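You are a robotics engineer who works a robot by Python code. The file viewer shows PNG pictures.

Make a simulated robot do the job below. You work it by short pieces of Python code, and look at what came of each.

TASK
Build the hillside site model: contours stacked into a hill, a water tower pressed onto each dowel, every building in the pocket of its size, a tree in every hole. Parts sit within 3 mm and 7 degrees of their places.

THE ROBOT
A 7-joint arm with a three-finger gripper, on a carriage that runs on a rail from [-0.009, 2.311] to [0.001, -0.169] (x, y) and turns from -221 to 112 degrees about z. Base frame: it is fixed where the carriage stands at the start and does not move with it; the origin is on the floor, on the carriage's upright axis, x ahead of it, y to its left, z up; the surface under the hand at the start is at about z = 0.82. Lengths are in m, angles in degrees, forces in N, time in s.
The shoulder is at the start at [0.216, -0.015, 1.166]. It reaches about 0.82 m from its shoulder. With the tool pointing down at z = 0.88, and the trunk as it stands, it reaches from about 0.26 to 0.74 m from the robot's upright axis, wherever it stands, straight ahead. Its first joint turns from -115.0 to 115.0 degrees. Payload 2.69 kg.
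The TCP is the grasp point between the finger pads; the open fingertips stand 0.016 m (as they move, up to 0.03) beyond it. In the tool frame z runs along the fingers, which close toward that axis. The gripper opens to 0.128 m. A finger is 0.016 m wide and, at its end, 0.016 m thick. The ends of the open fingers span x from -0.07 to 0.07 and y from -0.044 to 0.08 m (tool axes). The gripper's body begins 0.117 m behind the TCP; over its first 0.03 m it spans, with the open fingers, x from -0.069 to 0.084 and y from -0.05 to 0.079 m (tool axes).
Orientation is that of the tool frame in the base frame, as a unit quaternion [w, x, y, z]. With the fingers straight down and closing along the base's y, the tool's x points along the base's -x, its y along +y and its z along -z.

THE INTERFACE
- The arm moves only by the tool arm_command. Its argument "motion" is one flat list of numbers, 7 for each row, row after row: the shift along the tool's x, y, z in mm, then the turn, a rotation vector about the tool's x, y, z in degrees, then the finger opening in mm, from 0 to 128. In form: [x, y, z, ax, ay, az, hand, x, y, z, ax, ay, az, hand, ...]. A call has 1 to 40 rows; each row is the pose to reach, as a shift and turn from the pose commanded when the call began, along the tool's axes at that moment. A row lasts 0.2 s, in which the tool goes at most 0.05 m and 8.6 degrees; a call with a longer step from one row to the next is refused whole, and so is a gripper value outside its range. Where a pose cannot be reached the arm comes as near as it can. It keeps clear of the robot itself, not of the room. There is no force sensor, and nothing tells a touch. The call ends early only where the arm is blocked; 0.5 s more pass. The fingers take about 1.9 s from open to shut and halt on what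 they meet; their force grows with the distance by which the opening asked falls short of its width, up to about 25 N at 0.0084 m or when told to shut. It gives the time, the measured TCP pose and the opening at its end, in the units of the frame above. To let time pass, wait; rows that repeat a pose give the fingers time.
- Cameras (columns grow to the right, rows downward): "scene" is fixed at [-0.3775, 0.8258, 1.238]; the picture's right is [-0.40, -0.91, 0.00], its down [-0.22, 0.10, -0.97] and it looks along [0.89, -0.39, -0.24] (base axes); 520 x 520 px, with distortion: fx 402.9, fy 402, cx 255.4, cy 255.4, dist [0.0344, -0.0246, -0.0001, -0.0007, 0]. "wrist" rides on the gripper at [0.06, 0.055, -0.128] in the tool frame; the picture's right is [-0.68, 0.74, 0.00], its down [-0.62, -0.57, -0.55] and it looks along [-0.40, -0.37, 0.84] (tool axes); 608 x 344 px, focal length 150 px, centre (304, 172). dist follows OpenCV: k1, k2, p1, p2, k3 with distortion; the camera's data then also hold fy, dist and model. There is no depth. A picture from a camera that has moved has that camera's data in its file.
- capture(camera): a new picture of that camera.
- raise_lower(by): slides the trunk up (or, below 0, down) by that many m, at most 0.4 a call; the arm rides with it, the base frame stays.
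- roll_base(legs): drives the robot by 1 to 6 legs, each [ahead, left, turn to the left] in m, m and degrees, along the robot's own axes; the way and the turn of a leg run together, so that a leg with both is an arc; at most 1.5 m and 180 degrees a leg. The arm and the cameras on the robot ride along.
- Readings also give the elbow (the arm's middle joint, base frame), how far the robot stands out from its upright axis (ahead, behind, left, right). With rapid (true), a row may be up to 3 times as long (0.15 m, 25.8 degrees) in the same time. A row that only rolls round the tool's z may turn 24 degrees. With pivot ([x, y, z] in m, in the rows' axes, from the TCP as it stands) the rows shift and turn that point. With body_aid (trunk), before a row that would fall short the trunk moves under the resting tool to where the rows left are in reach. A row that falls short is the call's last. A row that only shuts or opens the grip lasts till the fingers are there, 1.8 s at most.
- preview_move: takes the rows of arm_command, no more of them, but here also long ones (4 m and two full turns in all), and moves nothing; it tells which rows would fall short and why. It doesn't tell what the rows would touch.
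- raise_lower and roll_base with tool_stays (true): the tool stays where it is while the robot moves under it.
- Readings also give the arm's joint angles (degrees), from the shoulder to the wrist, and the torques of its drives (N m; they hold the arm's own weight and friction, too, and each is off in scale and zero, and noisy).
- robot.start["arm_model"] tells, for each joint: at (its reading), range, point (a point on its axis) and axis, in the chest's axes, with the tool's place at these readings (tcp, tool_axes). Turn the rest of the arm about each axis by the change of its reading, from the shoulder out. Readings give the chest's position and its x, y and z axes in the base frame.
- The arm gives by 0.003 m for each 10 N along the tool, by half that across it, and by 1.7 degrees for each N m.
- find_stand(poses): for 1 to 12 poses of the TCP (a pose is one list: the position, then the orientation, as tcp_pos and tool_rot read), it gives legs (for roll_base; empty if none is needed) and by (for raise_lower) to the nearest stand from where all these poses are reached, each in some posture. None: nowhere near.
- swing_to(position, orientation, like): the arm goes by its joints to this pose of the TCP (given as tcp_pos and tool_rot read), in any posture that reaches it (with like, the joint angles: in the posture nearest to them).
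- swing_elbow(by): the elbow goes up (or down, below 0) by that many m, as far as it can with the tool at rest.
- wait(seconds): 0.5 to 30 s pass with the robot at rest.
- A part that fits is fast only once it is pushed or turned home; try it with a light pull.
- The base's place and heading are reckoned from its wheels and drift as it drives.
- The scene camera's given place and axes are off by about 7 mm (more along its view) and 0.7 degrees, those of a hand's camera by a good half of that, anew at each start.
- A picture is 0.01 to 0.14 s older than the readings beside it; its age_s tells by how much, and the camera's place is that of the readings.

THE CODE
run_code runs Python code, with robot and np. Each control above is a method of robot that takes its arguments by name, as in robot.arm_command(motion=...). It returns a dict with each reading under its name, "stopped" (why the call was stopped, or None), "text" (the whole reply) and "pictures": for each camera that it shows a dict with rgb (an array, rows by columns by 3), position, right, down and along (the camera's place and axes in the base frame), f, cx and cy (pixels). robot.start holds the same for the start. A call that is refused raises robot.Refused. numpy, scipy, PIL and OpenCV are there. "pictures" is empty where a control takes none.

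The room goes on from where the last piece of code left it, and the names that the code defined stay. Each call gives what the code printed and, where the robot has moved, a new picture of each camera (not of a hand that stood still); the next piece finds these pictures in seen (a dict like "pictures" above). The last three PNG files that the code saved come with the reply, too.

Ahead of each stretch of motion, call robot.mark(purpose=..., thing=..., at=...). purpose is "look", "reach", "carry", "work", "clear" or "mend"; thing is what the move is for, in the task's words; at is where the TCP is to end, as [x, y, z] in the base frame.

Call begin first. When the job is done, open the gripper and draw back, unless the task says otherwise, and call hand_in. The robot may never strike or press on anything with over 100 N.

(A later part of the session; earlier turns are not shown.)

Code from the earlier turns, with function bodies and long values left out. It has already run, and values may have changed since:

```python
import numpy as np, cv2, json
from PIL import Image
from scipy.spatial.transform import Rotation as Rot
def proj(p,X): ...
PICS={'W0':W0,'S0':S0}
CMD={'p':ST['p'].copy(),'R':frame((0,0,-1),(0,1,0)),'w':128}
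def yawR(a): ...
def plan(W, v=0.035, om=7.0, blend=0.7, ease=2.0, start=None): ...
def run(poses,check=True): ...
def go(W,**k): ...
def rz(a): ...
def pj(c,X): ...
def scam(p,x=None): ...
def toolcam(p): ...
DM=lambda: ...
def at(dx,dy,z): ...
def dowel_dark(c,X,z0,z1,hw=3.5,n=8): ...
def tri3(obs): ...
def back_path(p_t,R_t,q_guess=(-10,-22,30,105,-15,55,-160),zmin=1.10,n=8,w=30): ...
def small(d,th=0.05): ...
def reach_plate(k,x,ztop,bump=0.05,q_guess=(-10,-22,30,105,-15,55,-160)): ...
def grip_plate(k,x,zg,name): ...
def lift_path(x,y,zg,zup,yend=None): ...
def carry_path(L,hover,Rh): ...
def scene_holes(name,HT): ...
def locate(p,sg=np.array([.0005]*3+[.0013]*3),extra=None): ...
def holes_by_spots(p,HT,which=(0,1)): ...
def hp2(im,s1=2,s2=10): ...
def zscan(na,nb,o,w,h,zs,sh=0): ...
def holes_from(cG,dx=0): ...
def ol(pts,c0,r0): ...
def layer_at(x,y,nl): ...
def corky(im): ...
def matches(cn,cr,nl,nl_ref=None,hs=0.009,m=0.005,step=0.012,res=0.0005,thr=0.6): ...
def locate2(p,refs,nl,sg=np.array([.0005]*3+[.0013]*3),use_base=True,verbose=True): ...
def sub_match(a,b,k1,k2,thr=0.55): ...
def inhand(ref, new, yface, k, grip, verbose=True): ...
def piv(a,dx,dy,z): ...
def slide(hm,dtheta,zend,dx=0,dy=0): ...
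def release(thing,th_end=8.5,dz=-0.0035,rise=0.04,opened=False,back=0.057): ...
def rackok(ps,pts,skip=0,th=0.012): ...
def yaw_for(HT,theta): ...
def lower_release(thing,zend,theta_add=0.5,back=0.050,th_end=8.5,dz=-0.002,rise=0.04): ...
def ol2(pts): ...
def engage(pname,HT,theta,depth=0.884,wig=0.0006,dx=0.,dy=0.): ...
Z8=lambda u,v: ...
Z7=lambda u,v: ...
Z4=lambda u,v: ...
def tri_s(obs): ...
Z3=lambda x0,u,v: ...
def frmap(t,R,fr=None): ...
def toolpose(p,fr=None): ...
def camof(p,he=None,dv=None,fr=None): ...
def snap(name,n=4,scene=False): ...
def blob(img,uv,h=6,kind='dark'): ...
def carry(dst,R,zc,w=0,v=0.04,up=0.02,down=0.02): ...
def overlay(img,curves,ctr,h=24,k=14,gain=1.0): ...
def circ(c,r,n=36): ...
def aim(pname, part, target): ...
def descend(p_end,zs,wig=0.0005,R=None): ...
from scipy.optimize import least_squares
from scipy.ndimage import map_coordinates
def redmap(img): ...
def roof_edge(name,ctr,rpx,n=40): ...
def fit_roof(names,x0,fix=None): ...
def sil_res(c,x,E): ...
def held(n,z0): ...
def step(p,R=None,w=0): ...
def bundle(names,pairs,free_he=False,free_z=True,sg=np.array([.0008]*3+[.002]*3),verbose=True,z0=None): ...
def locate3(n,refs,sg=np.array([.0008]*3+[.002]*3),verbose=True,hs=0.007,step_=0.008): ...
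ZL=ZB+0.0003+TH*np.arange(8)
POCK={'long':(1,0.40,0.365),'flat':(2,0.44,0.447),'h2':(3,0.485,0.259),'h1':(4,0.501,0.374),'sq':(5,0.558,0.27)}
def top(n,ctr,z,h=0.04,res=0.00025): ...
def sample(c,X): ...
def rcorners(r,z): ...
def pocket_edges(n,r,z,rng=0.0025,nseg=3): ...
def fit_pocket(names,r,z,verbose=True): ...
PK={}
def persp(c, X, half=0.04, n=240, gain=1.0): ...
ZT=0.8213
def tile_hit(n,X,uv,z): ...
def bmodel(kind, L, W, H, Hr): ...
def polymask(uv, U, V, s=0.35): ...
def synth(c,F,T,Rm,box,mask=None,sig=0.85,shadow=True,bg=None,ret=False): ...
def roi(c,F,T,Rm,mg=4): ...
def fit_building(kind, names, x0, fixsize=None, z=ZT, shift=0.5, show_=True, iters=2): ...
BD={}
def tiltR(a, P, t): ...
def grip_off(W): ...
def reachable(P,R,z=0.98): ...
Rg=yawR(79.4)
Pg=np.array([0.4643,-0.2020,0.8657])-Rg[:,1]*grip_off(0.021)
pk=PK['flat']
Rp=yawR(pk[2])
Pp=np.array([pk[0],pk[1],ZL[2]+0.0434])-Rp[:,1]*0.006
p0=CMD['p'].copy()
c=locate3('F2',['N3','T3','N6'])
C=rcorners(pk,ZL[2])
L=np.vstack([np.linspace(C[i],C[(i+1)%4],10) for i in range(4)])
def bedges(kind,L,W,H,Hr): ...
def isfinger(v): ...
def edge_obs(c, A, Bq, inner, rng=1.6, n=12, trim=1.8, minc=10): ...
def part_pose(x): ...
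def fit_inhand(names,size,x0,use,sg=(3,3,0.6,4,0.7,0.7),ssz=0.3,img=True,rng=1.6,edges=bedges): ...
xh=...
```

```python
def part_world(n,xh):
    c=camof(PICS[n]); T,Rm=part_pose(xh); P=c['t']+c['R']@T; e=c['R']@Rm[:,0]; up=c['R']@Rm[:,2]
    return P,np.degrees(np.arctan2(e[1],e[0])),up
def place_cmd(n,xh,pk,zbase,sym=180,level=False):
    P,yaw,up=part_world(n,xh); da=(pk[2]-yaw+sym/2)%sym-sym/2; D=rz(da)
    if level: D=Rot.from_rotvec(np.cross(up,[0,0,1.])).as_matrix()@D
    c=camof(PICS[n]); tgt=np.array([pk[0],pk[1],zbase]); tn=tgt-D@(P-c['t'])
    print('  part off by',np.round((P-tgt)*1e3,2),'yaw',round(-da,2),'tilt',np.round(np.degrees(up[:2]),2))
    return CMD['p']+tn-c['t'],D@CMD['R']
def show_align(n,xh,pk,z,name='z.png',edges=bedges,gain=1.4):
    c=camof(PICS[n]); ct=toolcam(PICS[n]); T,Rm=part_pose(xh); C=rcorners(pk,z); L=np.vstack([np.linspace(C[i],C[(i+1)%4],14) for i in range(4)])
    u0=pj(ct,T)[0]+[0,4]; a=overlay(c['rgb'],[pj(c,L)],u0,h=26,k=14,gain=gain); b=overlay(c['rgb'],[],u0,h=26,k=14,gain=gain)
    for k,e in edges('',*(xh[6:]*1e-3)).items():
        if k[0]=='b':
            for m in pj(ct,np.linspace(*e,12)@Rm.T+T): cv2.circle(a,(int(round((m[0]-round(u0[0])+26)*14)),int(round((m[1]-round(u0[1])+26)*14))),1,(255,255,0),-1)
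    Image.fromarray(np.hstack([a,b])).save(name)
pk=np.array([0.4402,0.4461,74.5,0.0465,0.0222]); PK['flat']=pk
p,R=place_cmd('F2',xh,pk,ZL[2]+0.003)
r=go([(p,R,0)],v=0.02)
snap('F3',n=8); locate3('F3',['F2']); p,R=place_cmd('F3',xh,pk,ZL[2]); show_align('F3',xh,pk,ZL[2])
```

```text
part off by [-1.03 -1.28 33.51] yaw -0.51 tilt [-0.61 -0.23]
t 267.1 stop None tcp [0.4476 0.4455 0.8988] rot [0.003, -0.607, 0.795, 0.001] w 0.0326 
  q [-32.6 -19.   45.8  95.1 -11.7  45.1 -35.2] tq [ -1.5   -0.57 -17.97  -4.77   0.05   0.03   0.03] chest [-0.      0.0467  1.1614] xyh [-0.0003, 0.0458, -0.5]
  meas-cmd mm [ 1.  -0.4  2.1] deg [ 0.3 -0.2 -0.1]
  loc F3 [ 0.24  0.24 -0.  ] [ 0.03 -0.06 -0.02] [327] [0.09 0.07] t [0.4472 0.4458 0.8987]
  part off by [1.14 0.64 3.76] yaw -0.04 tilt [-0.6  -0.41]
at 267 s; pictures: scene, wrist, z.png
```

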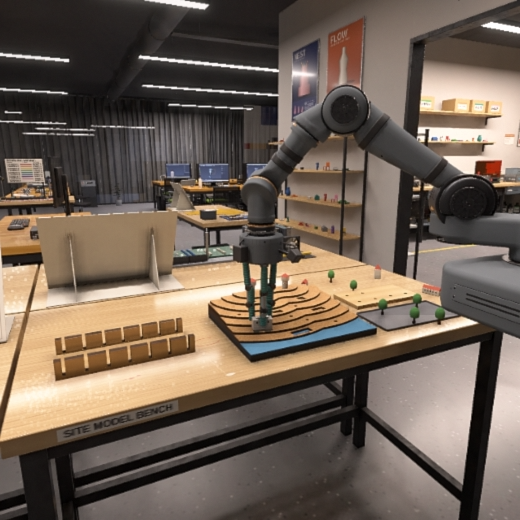

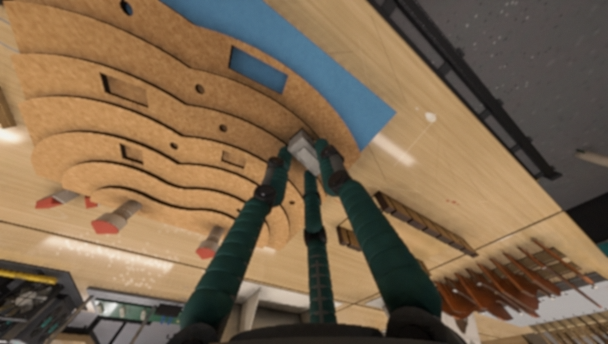

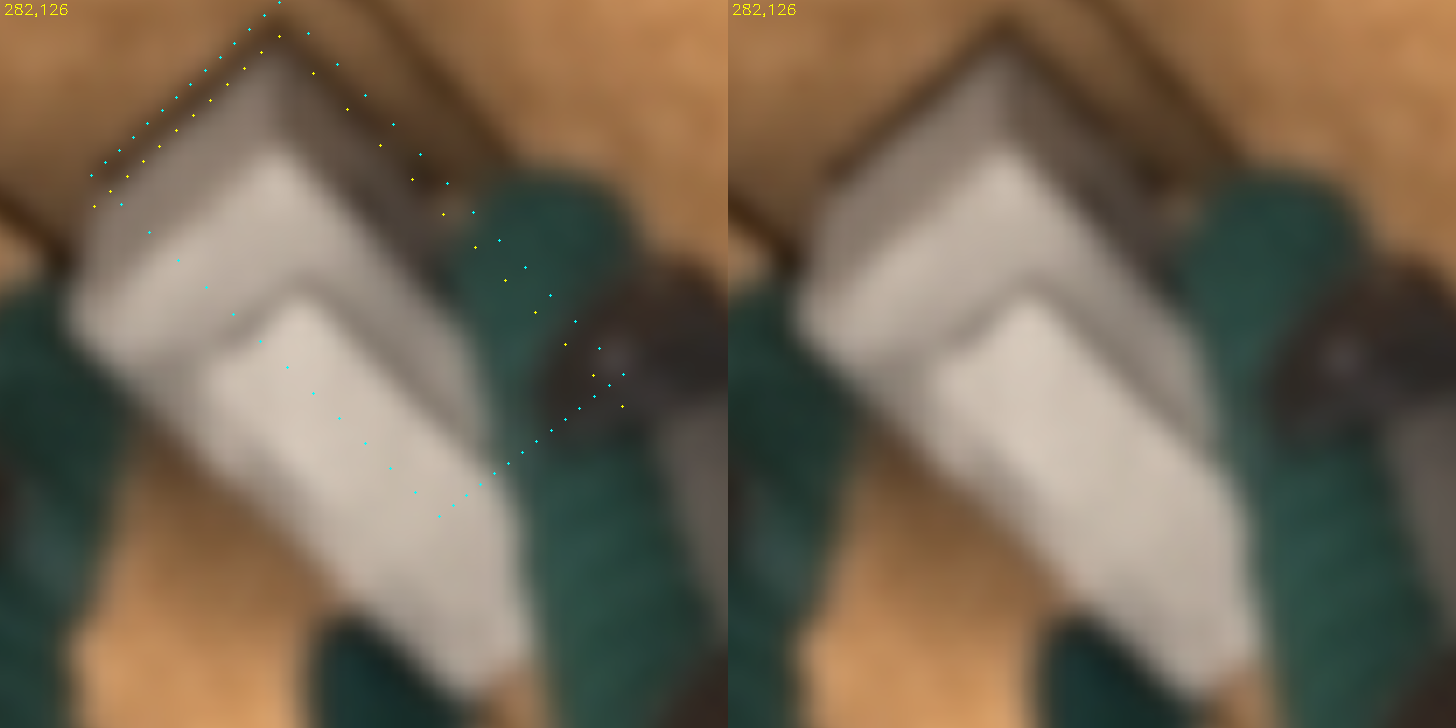

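```python
r=go([(p+[0,0,0.0008],R,0)],v=0.01,ease=1)
snap('F4',n=8); locate3('F4',['F2','F3']); p,R=place_cmd('F4',xh,pk,ZL[2]); show_align('F4',xh,pk,ZL[2])
```

```text
t 267.6 stop None tcp [0.4451 0.4461 0.8953] rot [0.004, -0.607, 0.795, 0.0] w 0.0326 
  q [-32.6 -19.2  46.   95.6 -11.6  44.3 -34.8] tq [ -1.    -0.87 -17.77  -4.45   0.08   0.02   0.  ] chest [-0.      0.0467  1.1614] xyh [-0.0003, 0.0458, -0.5]
  meas-cmd mm [-0.4  0.8  1.6] deg [ 0.28 -0.36 -0.14]
  loc F4 [-0.12 -0.4  -0.06] [-0.01  0.01 -0.01] [322, 334] [0.07 0.07] t [0.4457 0.4455 0.8955]
  part off by [-0.35  0.35  0.59] yaw 0.01 tilt [-0.65 -0.42]
at 268 s; pictures: scene, wrist, z.png
```

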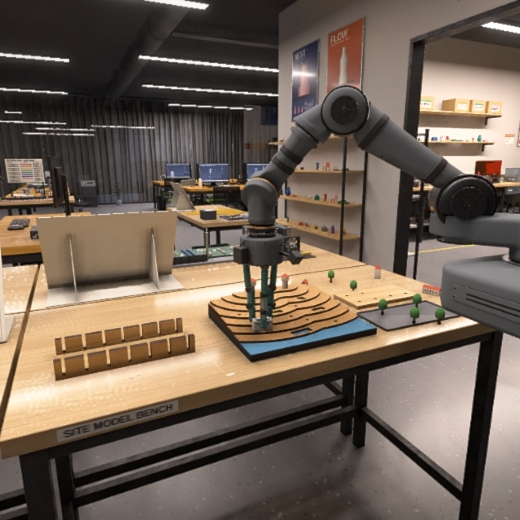

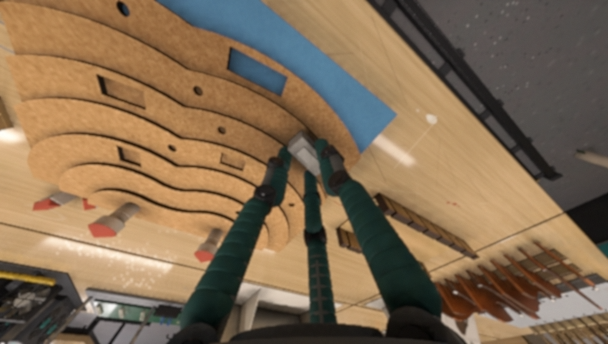

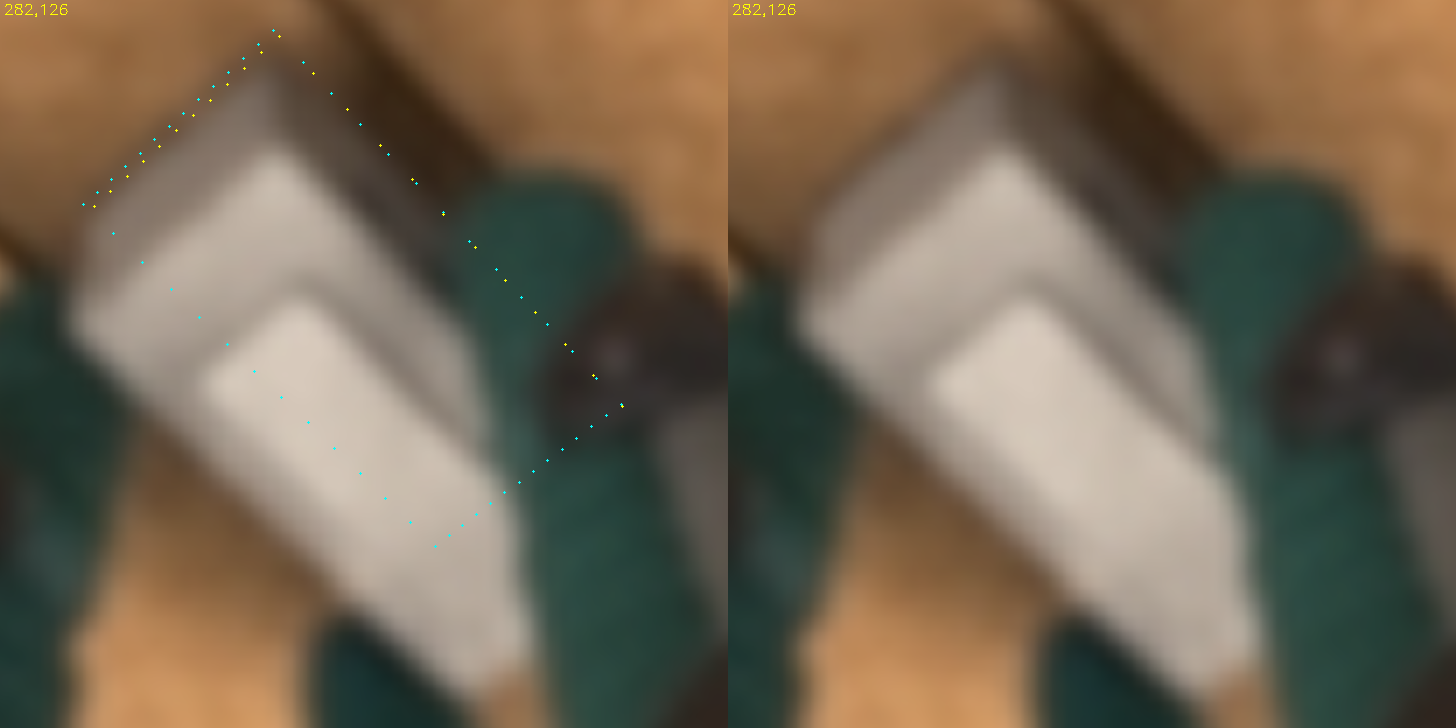

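```python
r=run([(p+[0,0,0.0003],R,0),(p-[0,0,0.001],R,0),(p-[0,0,0.0025],R,0),(p-[0,0,0.004],R,0)])
snap('F5',n=6); locate3('F5',['F3','F4']); p,R=place_cmd('F5',xh,pk,ZL[2])
```

```text
t 268.7 stop None tcp [0.4458 0.4452 0.8906] rot [0.001, -0.607, 0.795, 0.0] w 0.0326 
  q [-32.6 -19.1  46.8  95.2 -11.5  43.9 -34.8] tq [ -2.19  -0.09 -18.19  -5.29   0.01  -0.03  -0.03] chest [-0.      0.0465  1.1614] xyh [-0.0003, 0.0458, -0.5]
  meas-cmd mm [-0.   0.3  1.5] deg [ 0.07 -0.09 -0.12]
  loc F5 [ 0.09  0.67 -0.  ] [ 0.12 -0.12  0.01] [324, 327] [0.06 0.06] t [0.446  0.4452 0.8906]
  part off by [-0.13  0.05 -4.28] yaw -0.02 tilt [-0.6  -0.37]
at 269 s; pictures: scene, wrist
```

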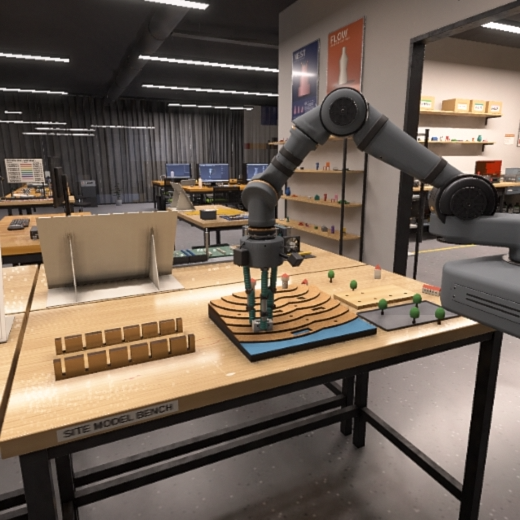

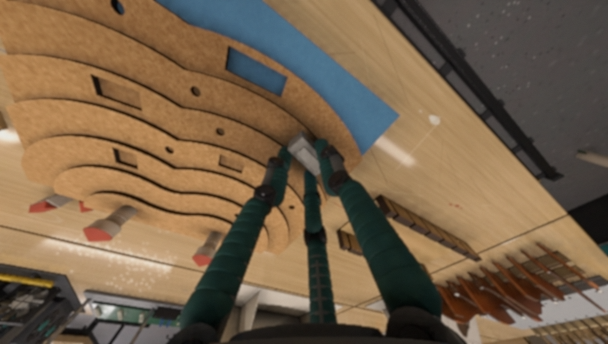

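```python
def tip_clear(P,R,w,tip=0.0298):
    out=[]
    for az in (90,210,330):
        c=P+R@np.array([(w*5e-4+0.008)*np.cos(np.radians(az)),(w*5e-4+0.008)*np.sin(np.radians(az)),tip])
        k=max(layer_at(q[0],q[1],7) for q in circ(c,0.009,16)); out.append(round((c[2]-(ZL[k] if k>=0 else ZT))*1e3,1))
    return out
c=camof(PICS['F5']); print(tip_clear(c['t']-[0,0,0.0018],c['R'],33),tip_clear(c['t']-[0,0,0.0018],c['R'],46))
pe=CMD['p']-[0,0,0.0025]; R=CMD['R']
r=run([(pe,R,0)])
robot.mark(purpose='clear',thing='flat-roofed building',at=(pe+[0,0,0.04]).round(4).tolist())
r=run([(pe,R,46)]+plan([(pe+[0,0,0.03],R,46,0.02),(pe+[0.008,-0.04,0.065],yawR(70),46)],start=(pe,R,46),v=0.04))
snap('F6',n=6,scene=True); c=locate3('F6',['F2','F3'])
x,ims=fit_building('flat',['F6'],(pk[0],pk[1],pk[2],0.0455,0.0212,0.0254,0.004),fixsize=0.2,shift=0.02,z=ZL[1],iters=1)
Image.fromarray(cv2.resize(ims[0],(560,560),interpolation=cv2.INTER_CUBIC)).save('z.png')
```

```text
[np.float64(7.2), np.float64(1.4), np.float64(1.2)] [np.float64(13.1), np.float64(1.4), np.float64(1.2)]
t 269.0 stop None tcp [0.4458 0.4452 0.8906] rot [0.001, -0.607, 0.795, 0.0] w 0.0326 
  q [-32.7 -19.1  47.   95.1 -11.5  44.  -34.8] tq [ -1.94  -0.33 -15.49  -5.42   0.37  -0.32  -0.11] chest [-0.0007  0.0461  1.1624] xyh [-0.0003, 0.0458, -0.5]
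  meas-cmd mm [-0.   0.3  4. ] deg [ 0.07 -0.09 -0.12]
t 271.1 stop None tcp [0.4543 0.4046 0.9522] rot [0.001, -0.574, 0.819, 0.003] w 0.0463 
  q [-29.3 -18.7  35.3 100.6 -13.   51.2 -36.4] tq [ -1.98   0.09 -15.85  -5.61  -0.15   0.16   0.01] chest [0.0009 0.047  1.162 ] xyh [-0.0003, 0.0459, -0.5]
  meas-cmd mm [ 0.5 -0.3  0.6] deg [0.35 0.1  0.05]
  loc F6 [0.32 0.87 0.14] [ 0.05 -0.07  0.04] [245, 243] [0.06 0.07] t [0.4544 0.4052 0.9527]
flat [443.  451.9  74.8  45.6  21.3  25.5   4. ] shifts [-0.  0.]
at 271 s; pictures: scene, wrist, z.png
```

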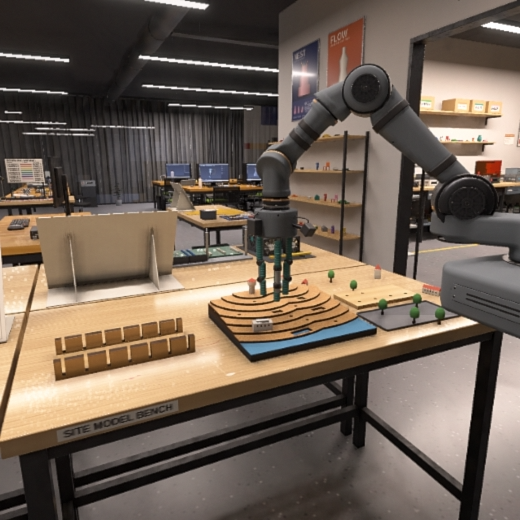

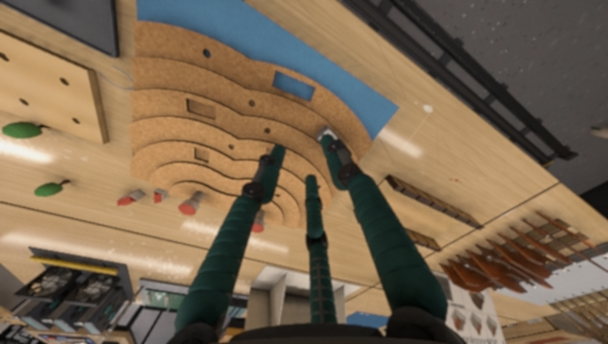

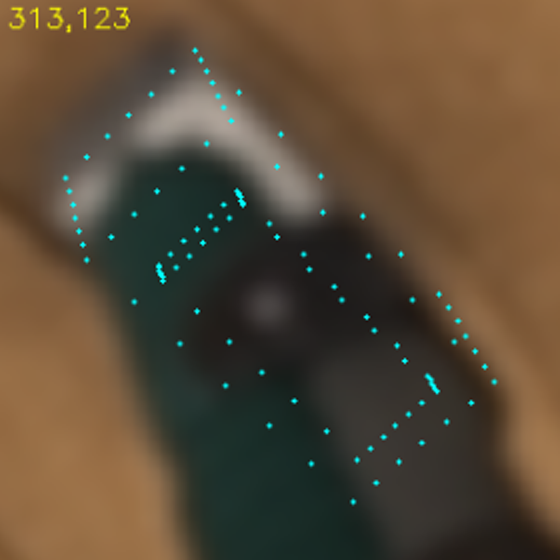

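```python
def wire(kind,b,z):
    F=bmodel(kind,*b[3:7]); T=np.array([b[0],b[1],z]); Rm=rz(b[2]); return [f@Rm.T+T for f in F]
def wire_pts(c,kind,b,z,n=7,zmin=None):
    E=[]
    for P in wire(kind,b,z):
        if np.cross(P[1]-P[0],P[2]-P[0])@(c['position']-P[0])>0: E+=[np.linspace(P[j],P[(j+1)%len(P)],n) for j in range(len(P))]
    E=np.vstack(E)
    return E if zmin is None else E[E[:,2]>=zmin]
PL={'flat':('flat',np.array([0.4401,0.4461,74.5,0.0455,0.0212,0.0254,0.004]),ZL[1])}
cs=scam(PICS['SF6']); kind,b,z=PL['flat']
a=overlay(PICS['SF6']['rgb'],[proj(cs,wire_pts(cs,kind,b,z,zmin=z+0.005))],proj(cs,[b[0],b[1],z+0.015]),h=20,k=16)
b=BD['long']; Rg=yawR(b[2]); Pg=np.array([b[0],b[1],0.8603])-Rg[:,1]*grip_off(0.018)
robot.mark(purpose='reach',thing='long building',at=Pg.round(4).tolist())
r=go([(np.array([0.52,-0.13,0.94]),yawR(20),48),(Pg+[0,0,0.036],Rg,48,0.025)],v=0.045,om=7.5)
snap('L0',n=6,scene=True)
x,ims=fit_building('gable',['L0'],BD['long'],fixsize=0.4,shift=0.02)
Image.fromarray(np.hstack([a,cv2.resize(ims[0],(640,640),interpolation=cv2.INTER_CUBIC)])).save('z.png')
```

```text
t 275.2 stop None tcp [ 0.5315 -0.2045  0.8943] rot [0.001, -0.131, 0.991, 0.004] w 0.0476 
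  q [ 23.4   6.   42.5 104.1  -9.3  38.8 -55.3] tq [ -2.06  -0.35 -16.87  -4.38  -0.12   0.03   0.01] chest [0.0007 0.0469 1.162 ] xyh [-0.0003, 0.0458, -0.5]
  meas-cmd mm [ 1.1 -1.3 -2. ] deg [ 0.47 -0.05  0.35]
gable [ 530.6 -201.4   15.3   56.1   18.1   17.5    9.1] shifts [0. 0.]
at 275 s; pictures: scene, wrist, z.png
```

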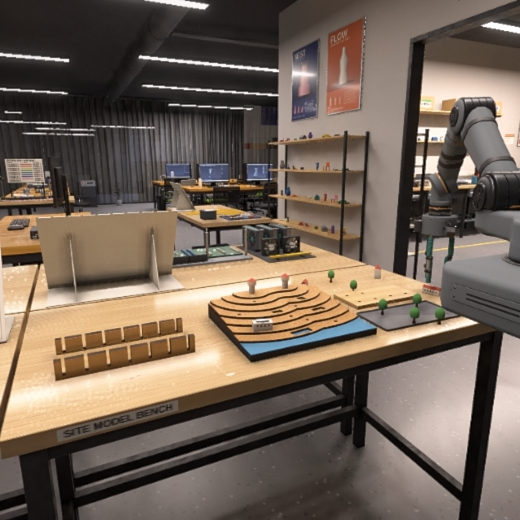

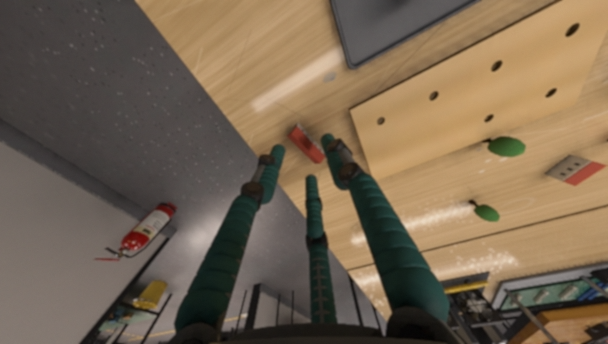

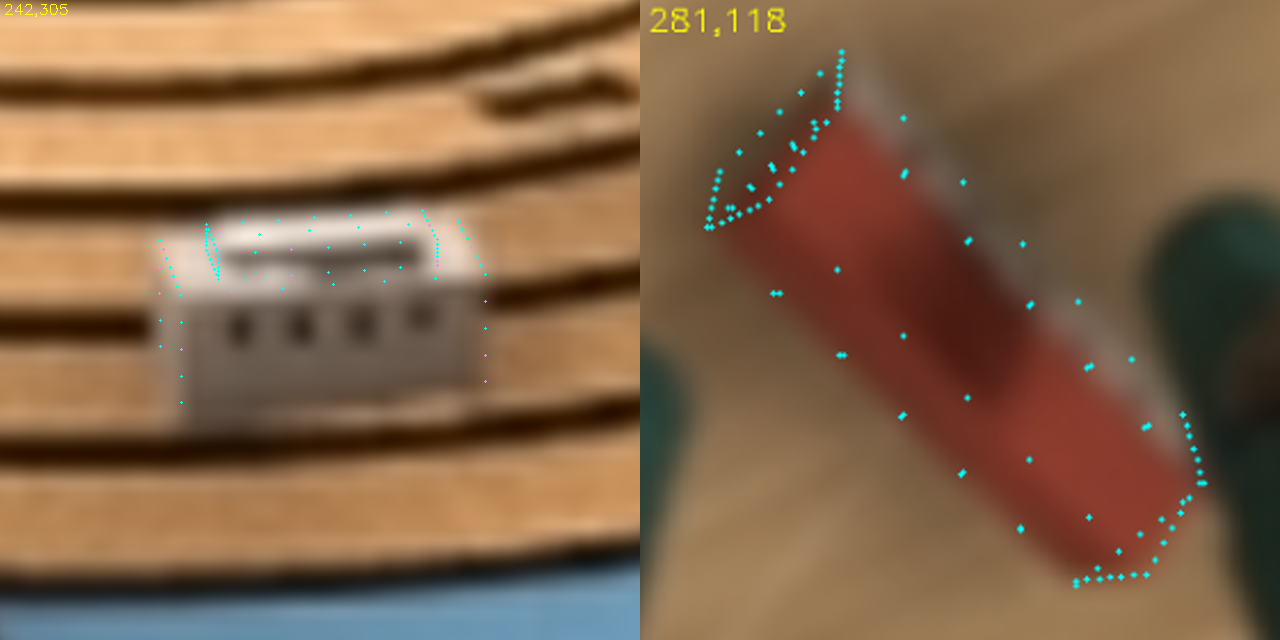

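```python
ZT=0.8200
Rg=yawR(15.0); Pg=np.array([0.5297,-0.2002,0.8603])-Rg[:,1]*grip_off(0.018)
r=run(plan([(Pg,Rg,44)],v=0.02)+[(Pg,Rg,0)])
snap('L1',n=6,scene=True)
c=camof(PICS['L1']); print(c['t'])
Image.fromarray(overlay(PICS['L1']['rgb'],[],(308,152),h=36,k=12,gain=1.5)).save('z.png')
```

```text
t 277.3 stop None tcp [ 0.5312 -0.2051  0.8594] rot [0.001, -0.132, 0.991, 0.002] w 0.0303 
  q [ 23.2   6.3  48.1 103.7  -7.7  32.9 -54.3] tq [ -1.62  -0.2  -16.97  -3.89  -0.06   0.08  -0.04] chest [0.0007 0.047  1.162 ] xyh [-0.0003, 0.0458, -0.5]
  meas-cmd mm [ 0.   0.6 -0.9] deg [ 0.24 -0.08  0.17]
[ 0.5308 -0.205   0.859 ]
at 277 s; pictures: scene, wrist, z.png
```

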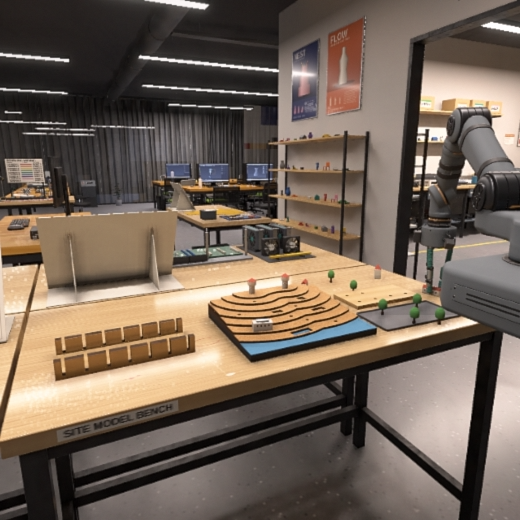

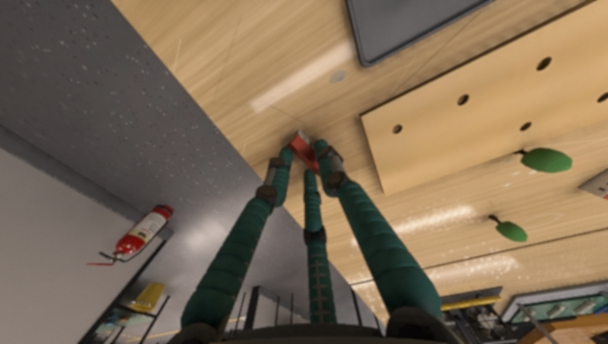

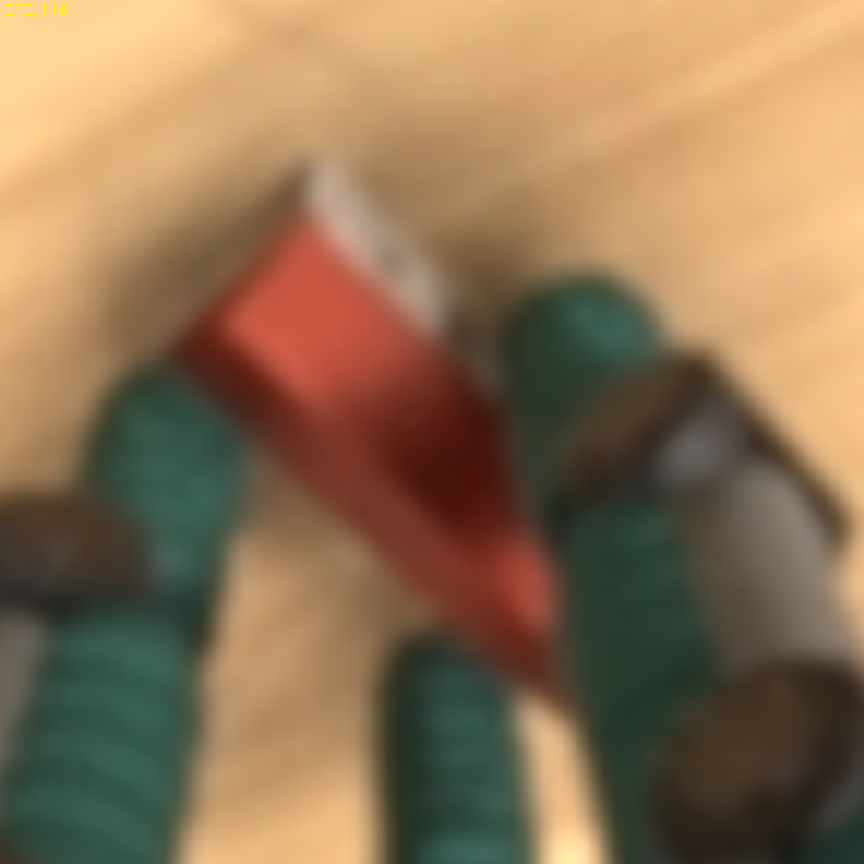

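```python
pk=np.array([0.4014,0.3618,97.0,0.0557,0.0191]); PK['long']=pk; Rp=yawR(pk[2]); Pp=np.array([pk[0],pk[1],ZL[1]+0.0394])-Rp[:,1]*0.0058
robot.mark(purpose='carry',thing='long building to its pocket',at=(Pp-[0,0,0.004]).round(4).tolist())
p0=CMD['p'].copy()
r=go([(p0+[0,0,0.04],Rg,0,0.025),(np.array([0.52,-0.13,0.945]),yawR(25),0),(np.array([0.42,0.30,0.945]),yawR(94),0),(Pp+[0,0,0.02],Rp,0,0.025)],v=0.045)
snap('L2',n=8,scene=True)
c=locate3('L2',['F2','F3','F6'])
C=rcorners(pk,ZL[1]); L=np.vstack([np.linspace(C[i],C[(i+1)%4],10) for i in range(4)])
Image.fromarray(overlay(PICS['L2']['rgb'],[pj(c,L)],(306,146),h=36,k=12,gain=1.3)).save('z2.png')
def gedges(kind,L,W,H,Hr):
    a,b=L/2,W/2; s=0.0003; a2,b2=a-s,b-s
    E={'bx':((a,-b,0),(a,b,0)),'by':((a,b,0),(-a,b,0)),'ty':((a2,b2,H),(-a2,b2,H)),'tfy':((-a2,-b2,H),(a2,-b2,H)),'tx':((a2,-b2,H),(a2,b2,H)),'ridge':((a2,0,H+Hr),(-a2,0,H+Hr)),
       'g1':((a2,b2,H),(a2,0,H+Hr)),'g2':((a2,-b2,H),(a2,0,H+Hr)),'g3':((-a2,b2,H),(-a2,0,H+Hr)),'g4':((-a2,-b2,H),(-a2,0,H+Hr)),'v1':((a,b,0),(a,b,H)),'v2':((a,-b,0),(a,-b,H))}
    return {k:np.array(v,float) for k,v in E.items()}
xh=fit_inhand(['L1','L2'],(0.055,0.0183,0.0175,0.009),(0,5.8,39.4,0,0,0),[['ty','tfy','tx','v1','by'],['bx','by','ty','tfy','tx','v1','v2']],ssz=0.5,edges=gedges,rng=2.0)
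```

```text
t 281.5 stop None tcp [0.4073 0.3635 0.9053] rot [-0.002, 0.75, -0.661, 0.0] w 0.0303 
  q [-26.3 -24.5  33.8 120.7  -7.3  29.1 -54.2] tq [ -1.12  -0.13 -14.96  -3.4    0.1    0.    -0.03] chest [0.0008 0.0472 1.162 ] xyh [-0.0003, 0.0458, -0.5]
  meas-cmd mm [0.1 1.  0.1] deg [ 0.17 -0.15  0.22]
  loc L2 [-0.22 -0.41 -0.1 ] [ 0.14 -0.1  -0.08] [240, 228, 193] [0.1  0.09] t [0.4068 0.3624 0.9054]
[ 0.84  5.7  39.17  0.02 -0.24  1.11 55.01 19.15 18.05  9.  ] [('L1', 'ty', 20, -0.14), ('L1', 'tfy', 39, -0.13), ('L1', 'tx', 9, -0.03), ('L1', 'v1', 3, -0.08), ('L1', 'by', 14, -0.13), ('L2', 'bx', 13, 0.13), ('L2', 'by', 19, 0.2), ('L2', 'ty', 25, 0.15), ('L2', 'tfy', 36, 0.02), ('L2', 'tx', 14, -0.05), ('L2', 'v1', 2, -0.13), ('L2', 'v2', 3, 0.2)]
at 282 s; pictures: scene, wrist, z2.png, z.png
```

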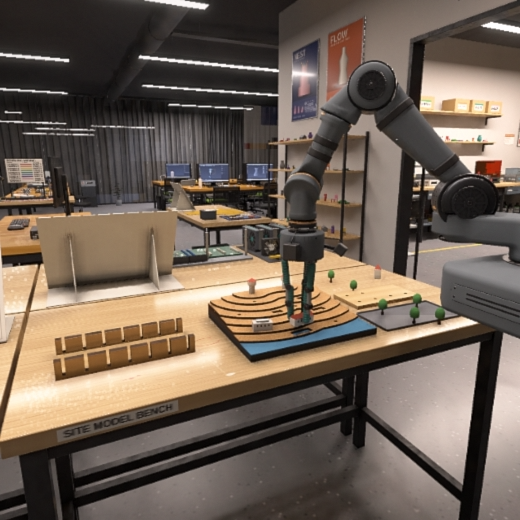

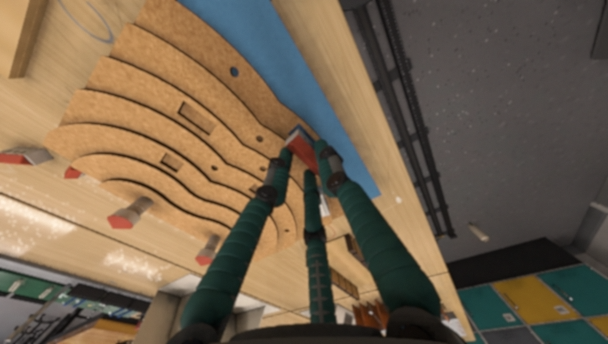

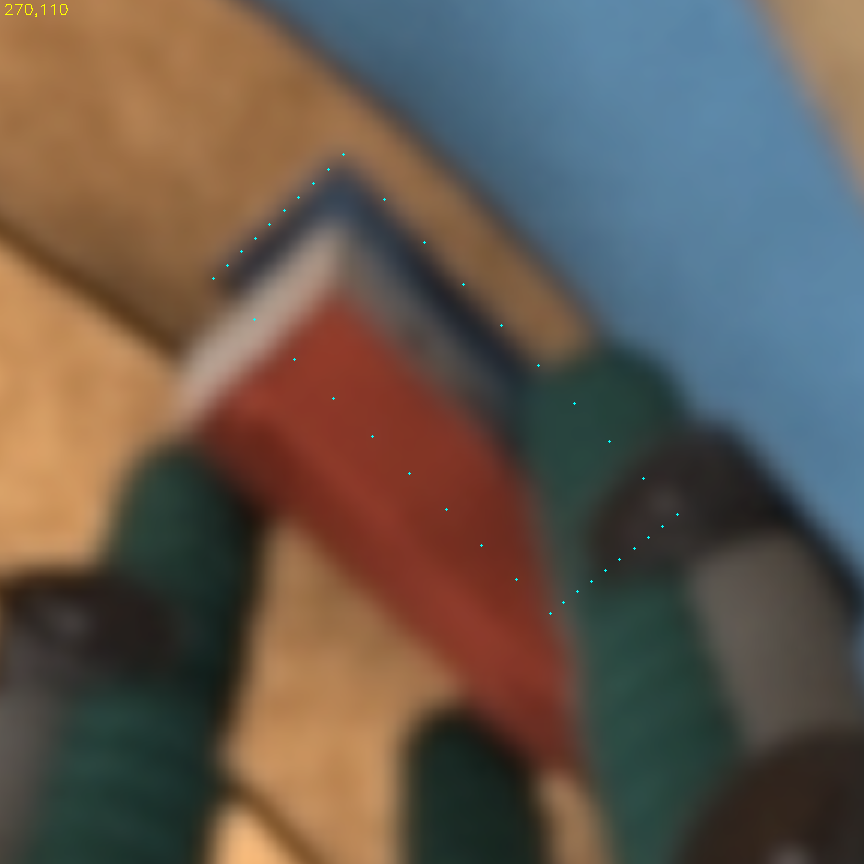

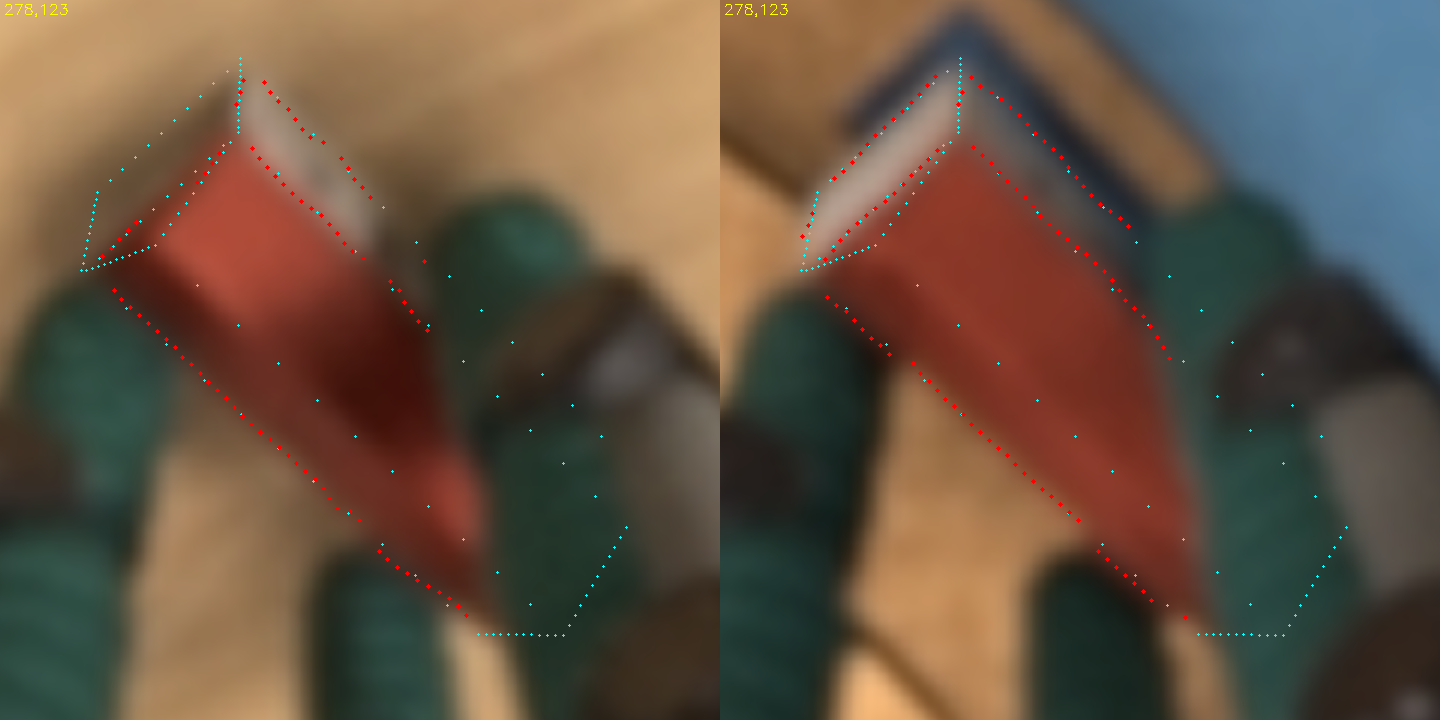

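```python
x0_=fit_inhand(['L0'],(0.0555,0.0188,0.018,0.009),(0,3,75.0,0,0,0),[['ty','tfy','g3','g4','g1','tx','by','v1']],sg=(3,3,0.5,4,0.1,0.1),ssz=0.8,edges=gedges,rng=2.0)
fit_pocket(['L2','F2','F3','F6','F5'],pk,ZL[1])
```

```text
[-0.14  2.42 74.93 -0.07 -0.02 -0.   55.83 18.82 18.74  8.96] [('L0', 'ty', 36, -0.02), ('L0', 'tfy', 36, 0.0), ('L0', 'g3', 5, 0.04), ('L0', 'g4', 3, 0.01), ('L0', 'g1', 6, 0.09), ('L0', 'tx', 8, -0.38), ('L0', 'by', 20, 0.21), ('L0', 'v1', 1, -0.09)]
[0.4015 0.3618] yaw 97.0 size [55.9 19.4]
     L2 [-0.19, -0.09, 0.11, None]
     F2 [-0.04, 0.03, -0.04, -0.14]
     F3 [0.07, 0.04, -0.03, 0.0]
     F6 [-0.13, 0.13, 0.05, 0.04]
     F5 [0.06, -0.07, 0.01, 0.07]
at 282 s; pictures: z.png
```

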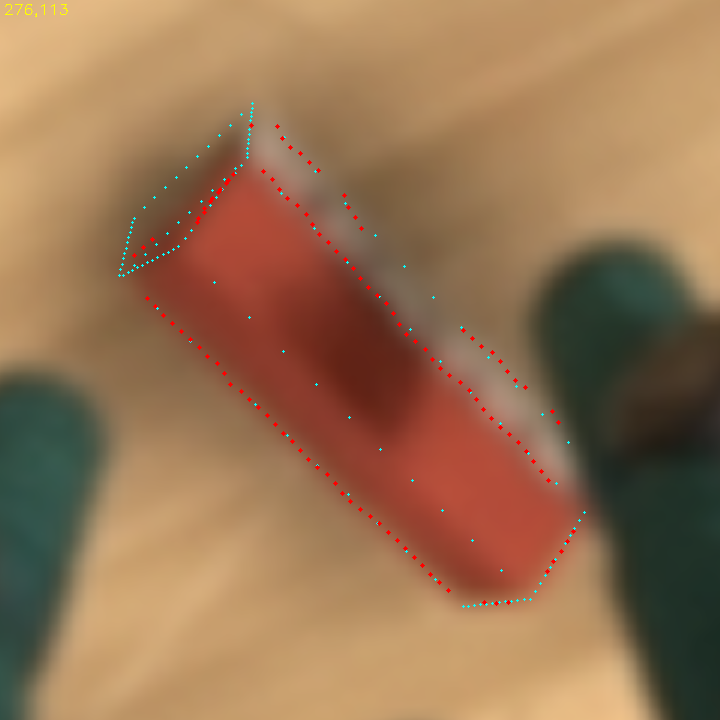

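```python
xh[0]=0.5; xh[6]=55.5; xh[4]=0; xh[5]=0.3
pk=np.array([0.40145,0.3618,97.0,0.0559,0.0194]); PK['long']=pk
p,R=place_cmd('L2',xh,pk,ZL[1]+0.002)
r=go([(p,R,0)],v=0.015)
snap('L3',n=8); locate3('L3',['L2','F3']); p,R=place_cmd('L3',xh,pk,ZL[1]); show_align('L3',xh,pk,ZL[1],edges=gedges)
```

```text
part off by [-0.08 -0.39 18.35] yaw 0.06 tilt [-0.3  -0.04]
t 282.4 stop None tcp [0.4069 0.3628 0.8881] rot [-0.002, 0.749, -0.662, 0.0] w 0.0303 
  q [-26.2 -24.7  37.  120.7  -6.3  25.5 -53.3] tq [ -1.57  -0.4  -15.07  -3.09   0.     0.03  -0.02] chest [0.0008 0.0471 1.162 ] xyh [-0.0003, 0.0458, -0.5]
  meas-cmd mm [-0.3 -0.1  1.2] deg [ 0.17 -0.15  0.12]
  loc L3 [-0.44  0.62  0.24] [ 0.11 -0.03 -0.05] [274, 231] [0.08 0.07] t [0.4068 0.3632 0.8877]
  part off by [-0.14  0.4   2.72] yaw -0.03 tilt [-0.21  0.  ]
at 282 s; pictures: scene, wrist, z.png
```

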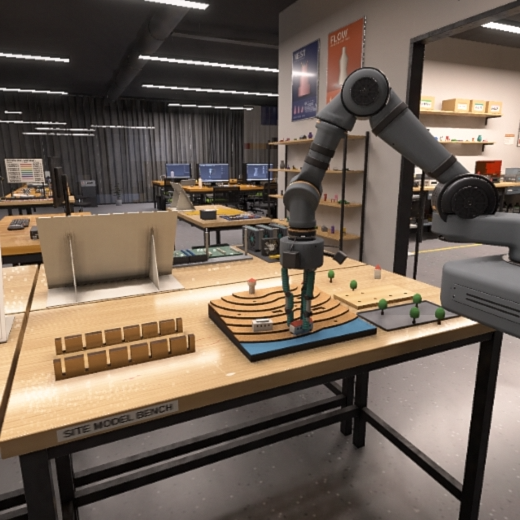

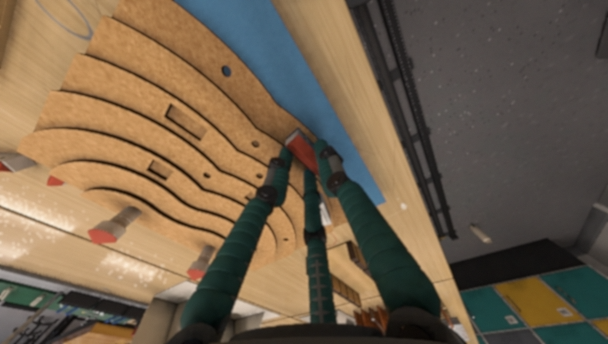

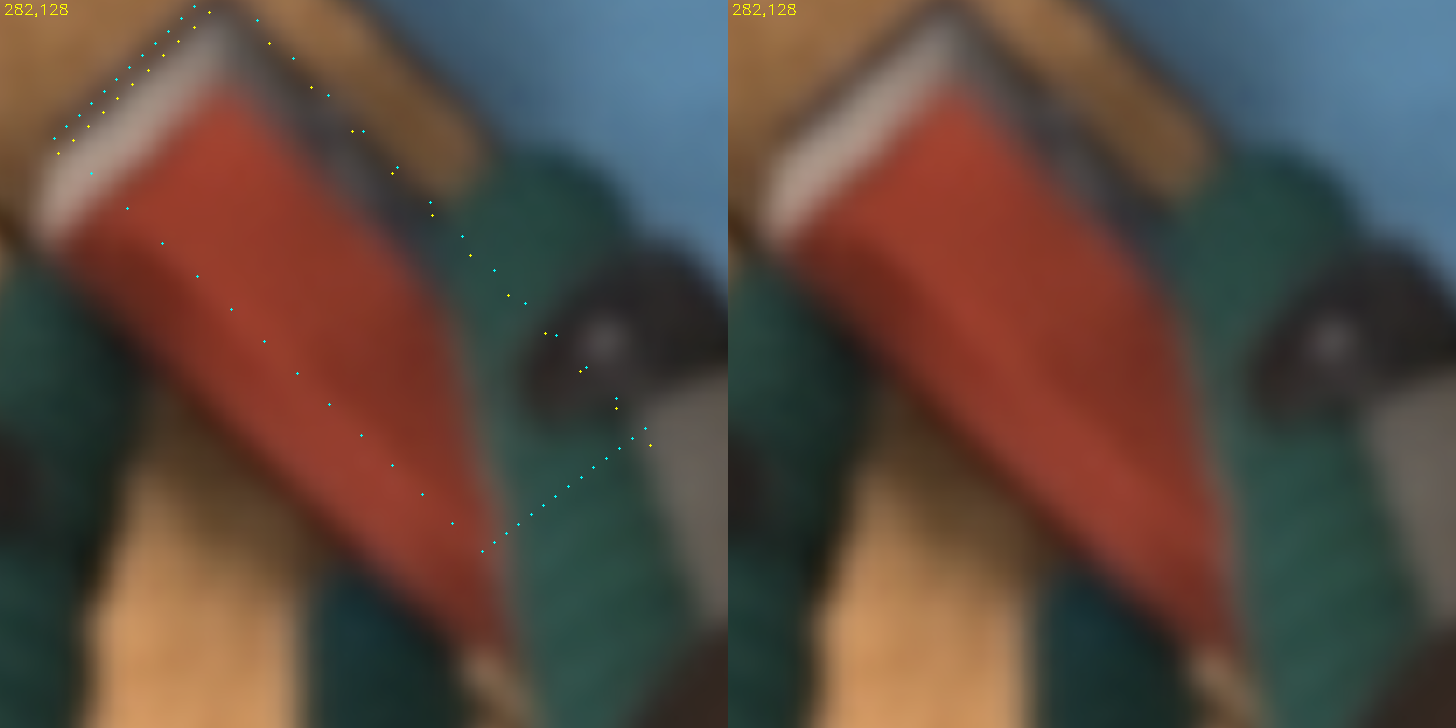

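```python
r=run([(p+[0,0,0.0015],R,0),(p+[0,0,0.0003],R,0),(p-[0,0,0.001],R,0),(p-[0,0,0.002],R,0),(p-[0,0,0.0028],R,0)])
snap('L4',n=6); c=locate3('L4',['L2','L3']); p,R=place_cmd('L4',xh,pk,ZL[1]); print(tip_clear(c['t'],c['R'],30),tip_clear(c['t'],c['R'],42))
```

```text
t 283.7 stop None tcp [0.4063 0.3621 0.8819] rot [-0.003, 0.749, -0.662, 0.0] w 0.0303 
  q [-26.  -24.7  37.9 120.8  -5.9  24.2 -53.1] tq [ -1.57   0.05 -14.38  -3.52  -0.09   0.03  -0.06] chest [0.0007 0.047  1.162 ] xyh [-0.0003, 0.0458, -0.5]
  meas-cmd mm [-1.1 -0.4  0.6] deg [ 0.26 -0.23  0.09]
  loc L4 [ 0.33  0.17 -0.01] [ 0.1   0.04 -0.03] [269, 278] [0.07 0.06] t [0.4073 0.3623 0.8825]
  part off by [ 0.4  -0.49 -2.51] yaw -0.01 tilt [-0.23 -0.06]
[np.float64(6.8), np.float64(1.1), np.float64(0.8)] [np.float64(6.8), np.float64(1.1), np.float64(0.8)]
at 284 s; pictures: scene, wrist
```

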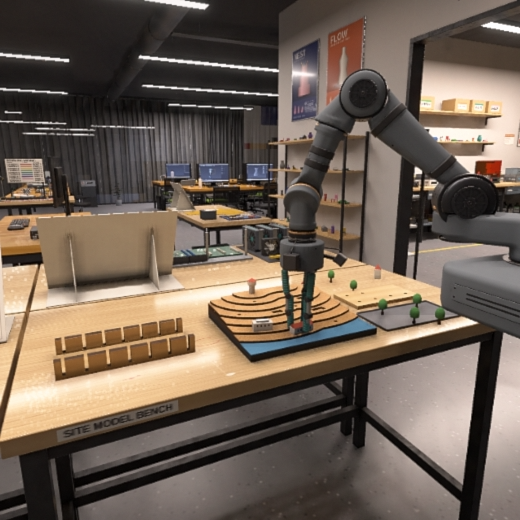

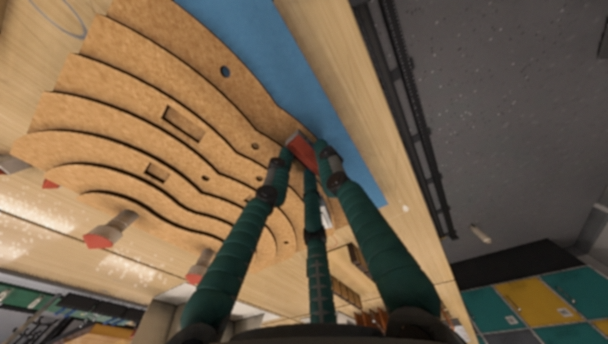

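```python
def inhand_shift(n0,n1,box=(290,132,316,165)):
    x0,y0,x1,y1=box; a=redmap(PICS[n0]['rgb'])[y0:y1,x0:x1].astype(np.float32); b=redmap(PICS[n1]['rgb'])[y0:y1,x0:x1].astype(np.float32)
    try: _,M=cv2.findTransformECC(a,b,np.eye(2,3,dtype=np.float32),cv2.MOTION_TRANSLATION,(3,50,1e-5),None,1); return M[:,2].round(2)
    except Exception as e: return None
s=inhand_shift('L3','L4'); print('slip px',s)
if np.abs(s).max()<0.4:
    robot.mark(purpose='clear',thing='long building',at=(CMD['p']+[0,0,0.04]).round(4).tolist())
    r=run([(CMD['p'],CMD['R'],42)])
    snap('L5',n=6,scene=True); c=locate3('L5',['L3','L4'])
    PL['long']=('gable',np.array([pk[0],pk[1],pk[2],0.0555,0.0188,0.018,0.009]),ZL[0])
    kind,b,z=PL['long']; cs=scam(PICS['SL5'])
    a=overlay(PICS['L5']['rgb'],[pj(c,wire_pts(c,kind,b,z,n=12,zmin=z+0.005))],(305,150),h=28,k=12,gain=1.4)
    a2=overlay(PICS['SL5']['rgb'],[proj(cs,wire_pts(cs,kind,b,z,zmin=z+0.005))],proj(cs,[b[0],b[1],z+0.015]),h=21,k=16)
    Image.fromarray(np.hstack([a,a2])).save('z.png')
```

```text
slip px [0.14 0.16]
t 284.2 stop None tcp [0.4063 0.3621 0.8818] rot [-0.003, 0.75, -0.661, 0.0] w 0.0421 
  q [-26.  -24.7  37.9 120.8  -5.9  24.3 -53.1] tq [ -1.3    0.07 -14.51  -3.35  -0.08   0.06   0.02] chest [0.0008 0.047  1.162 ] xyh [-0.0003, 0.0458, -0.5]
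  meas-cmd mm [-1.1 -0.4  0.5] deg [ 0.26 -0.23  0.25]
  loc L5 [ 0.37  0.29 -0.36] [ 0.09  0.03 -0.07] [264, 268] [0.05 0.05] t [0.4073 0.3624 0.8821]
at 284 s; pictures: scene, wrist, z.png
```

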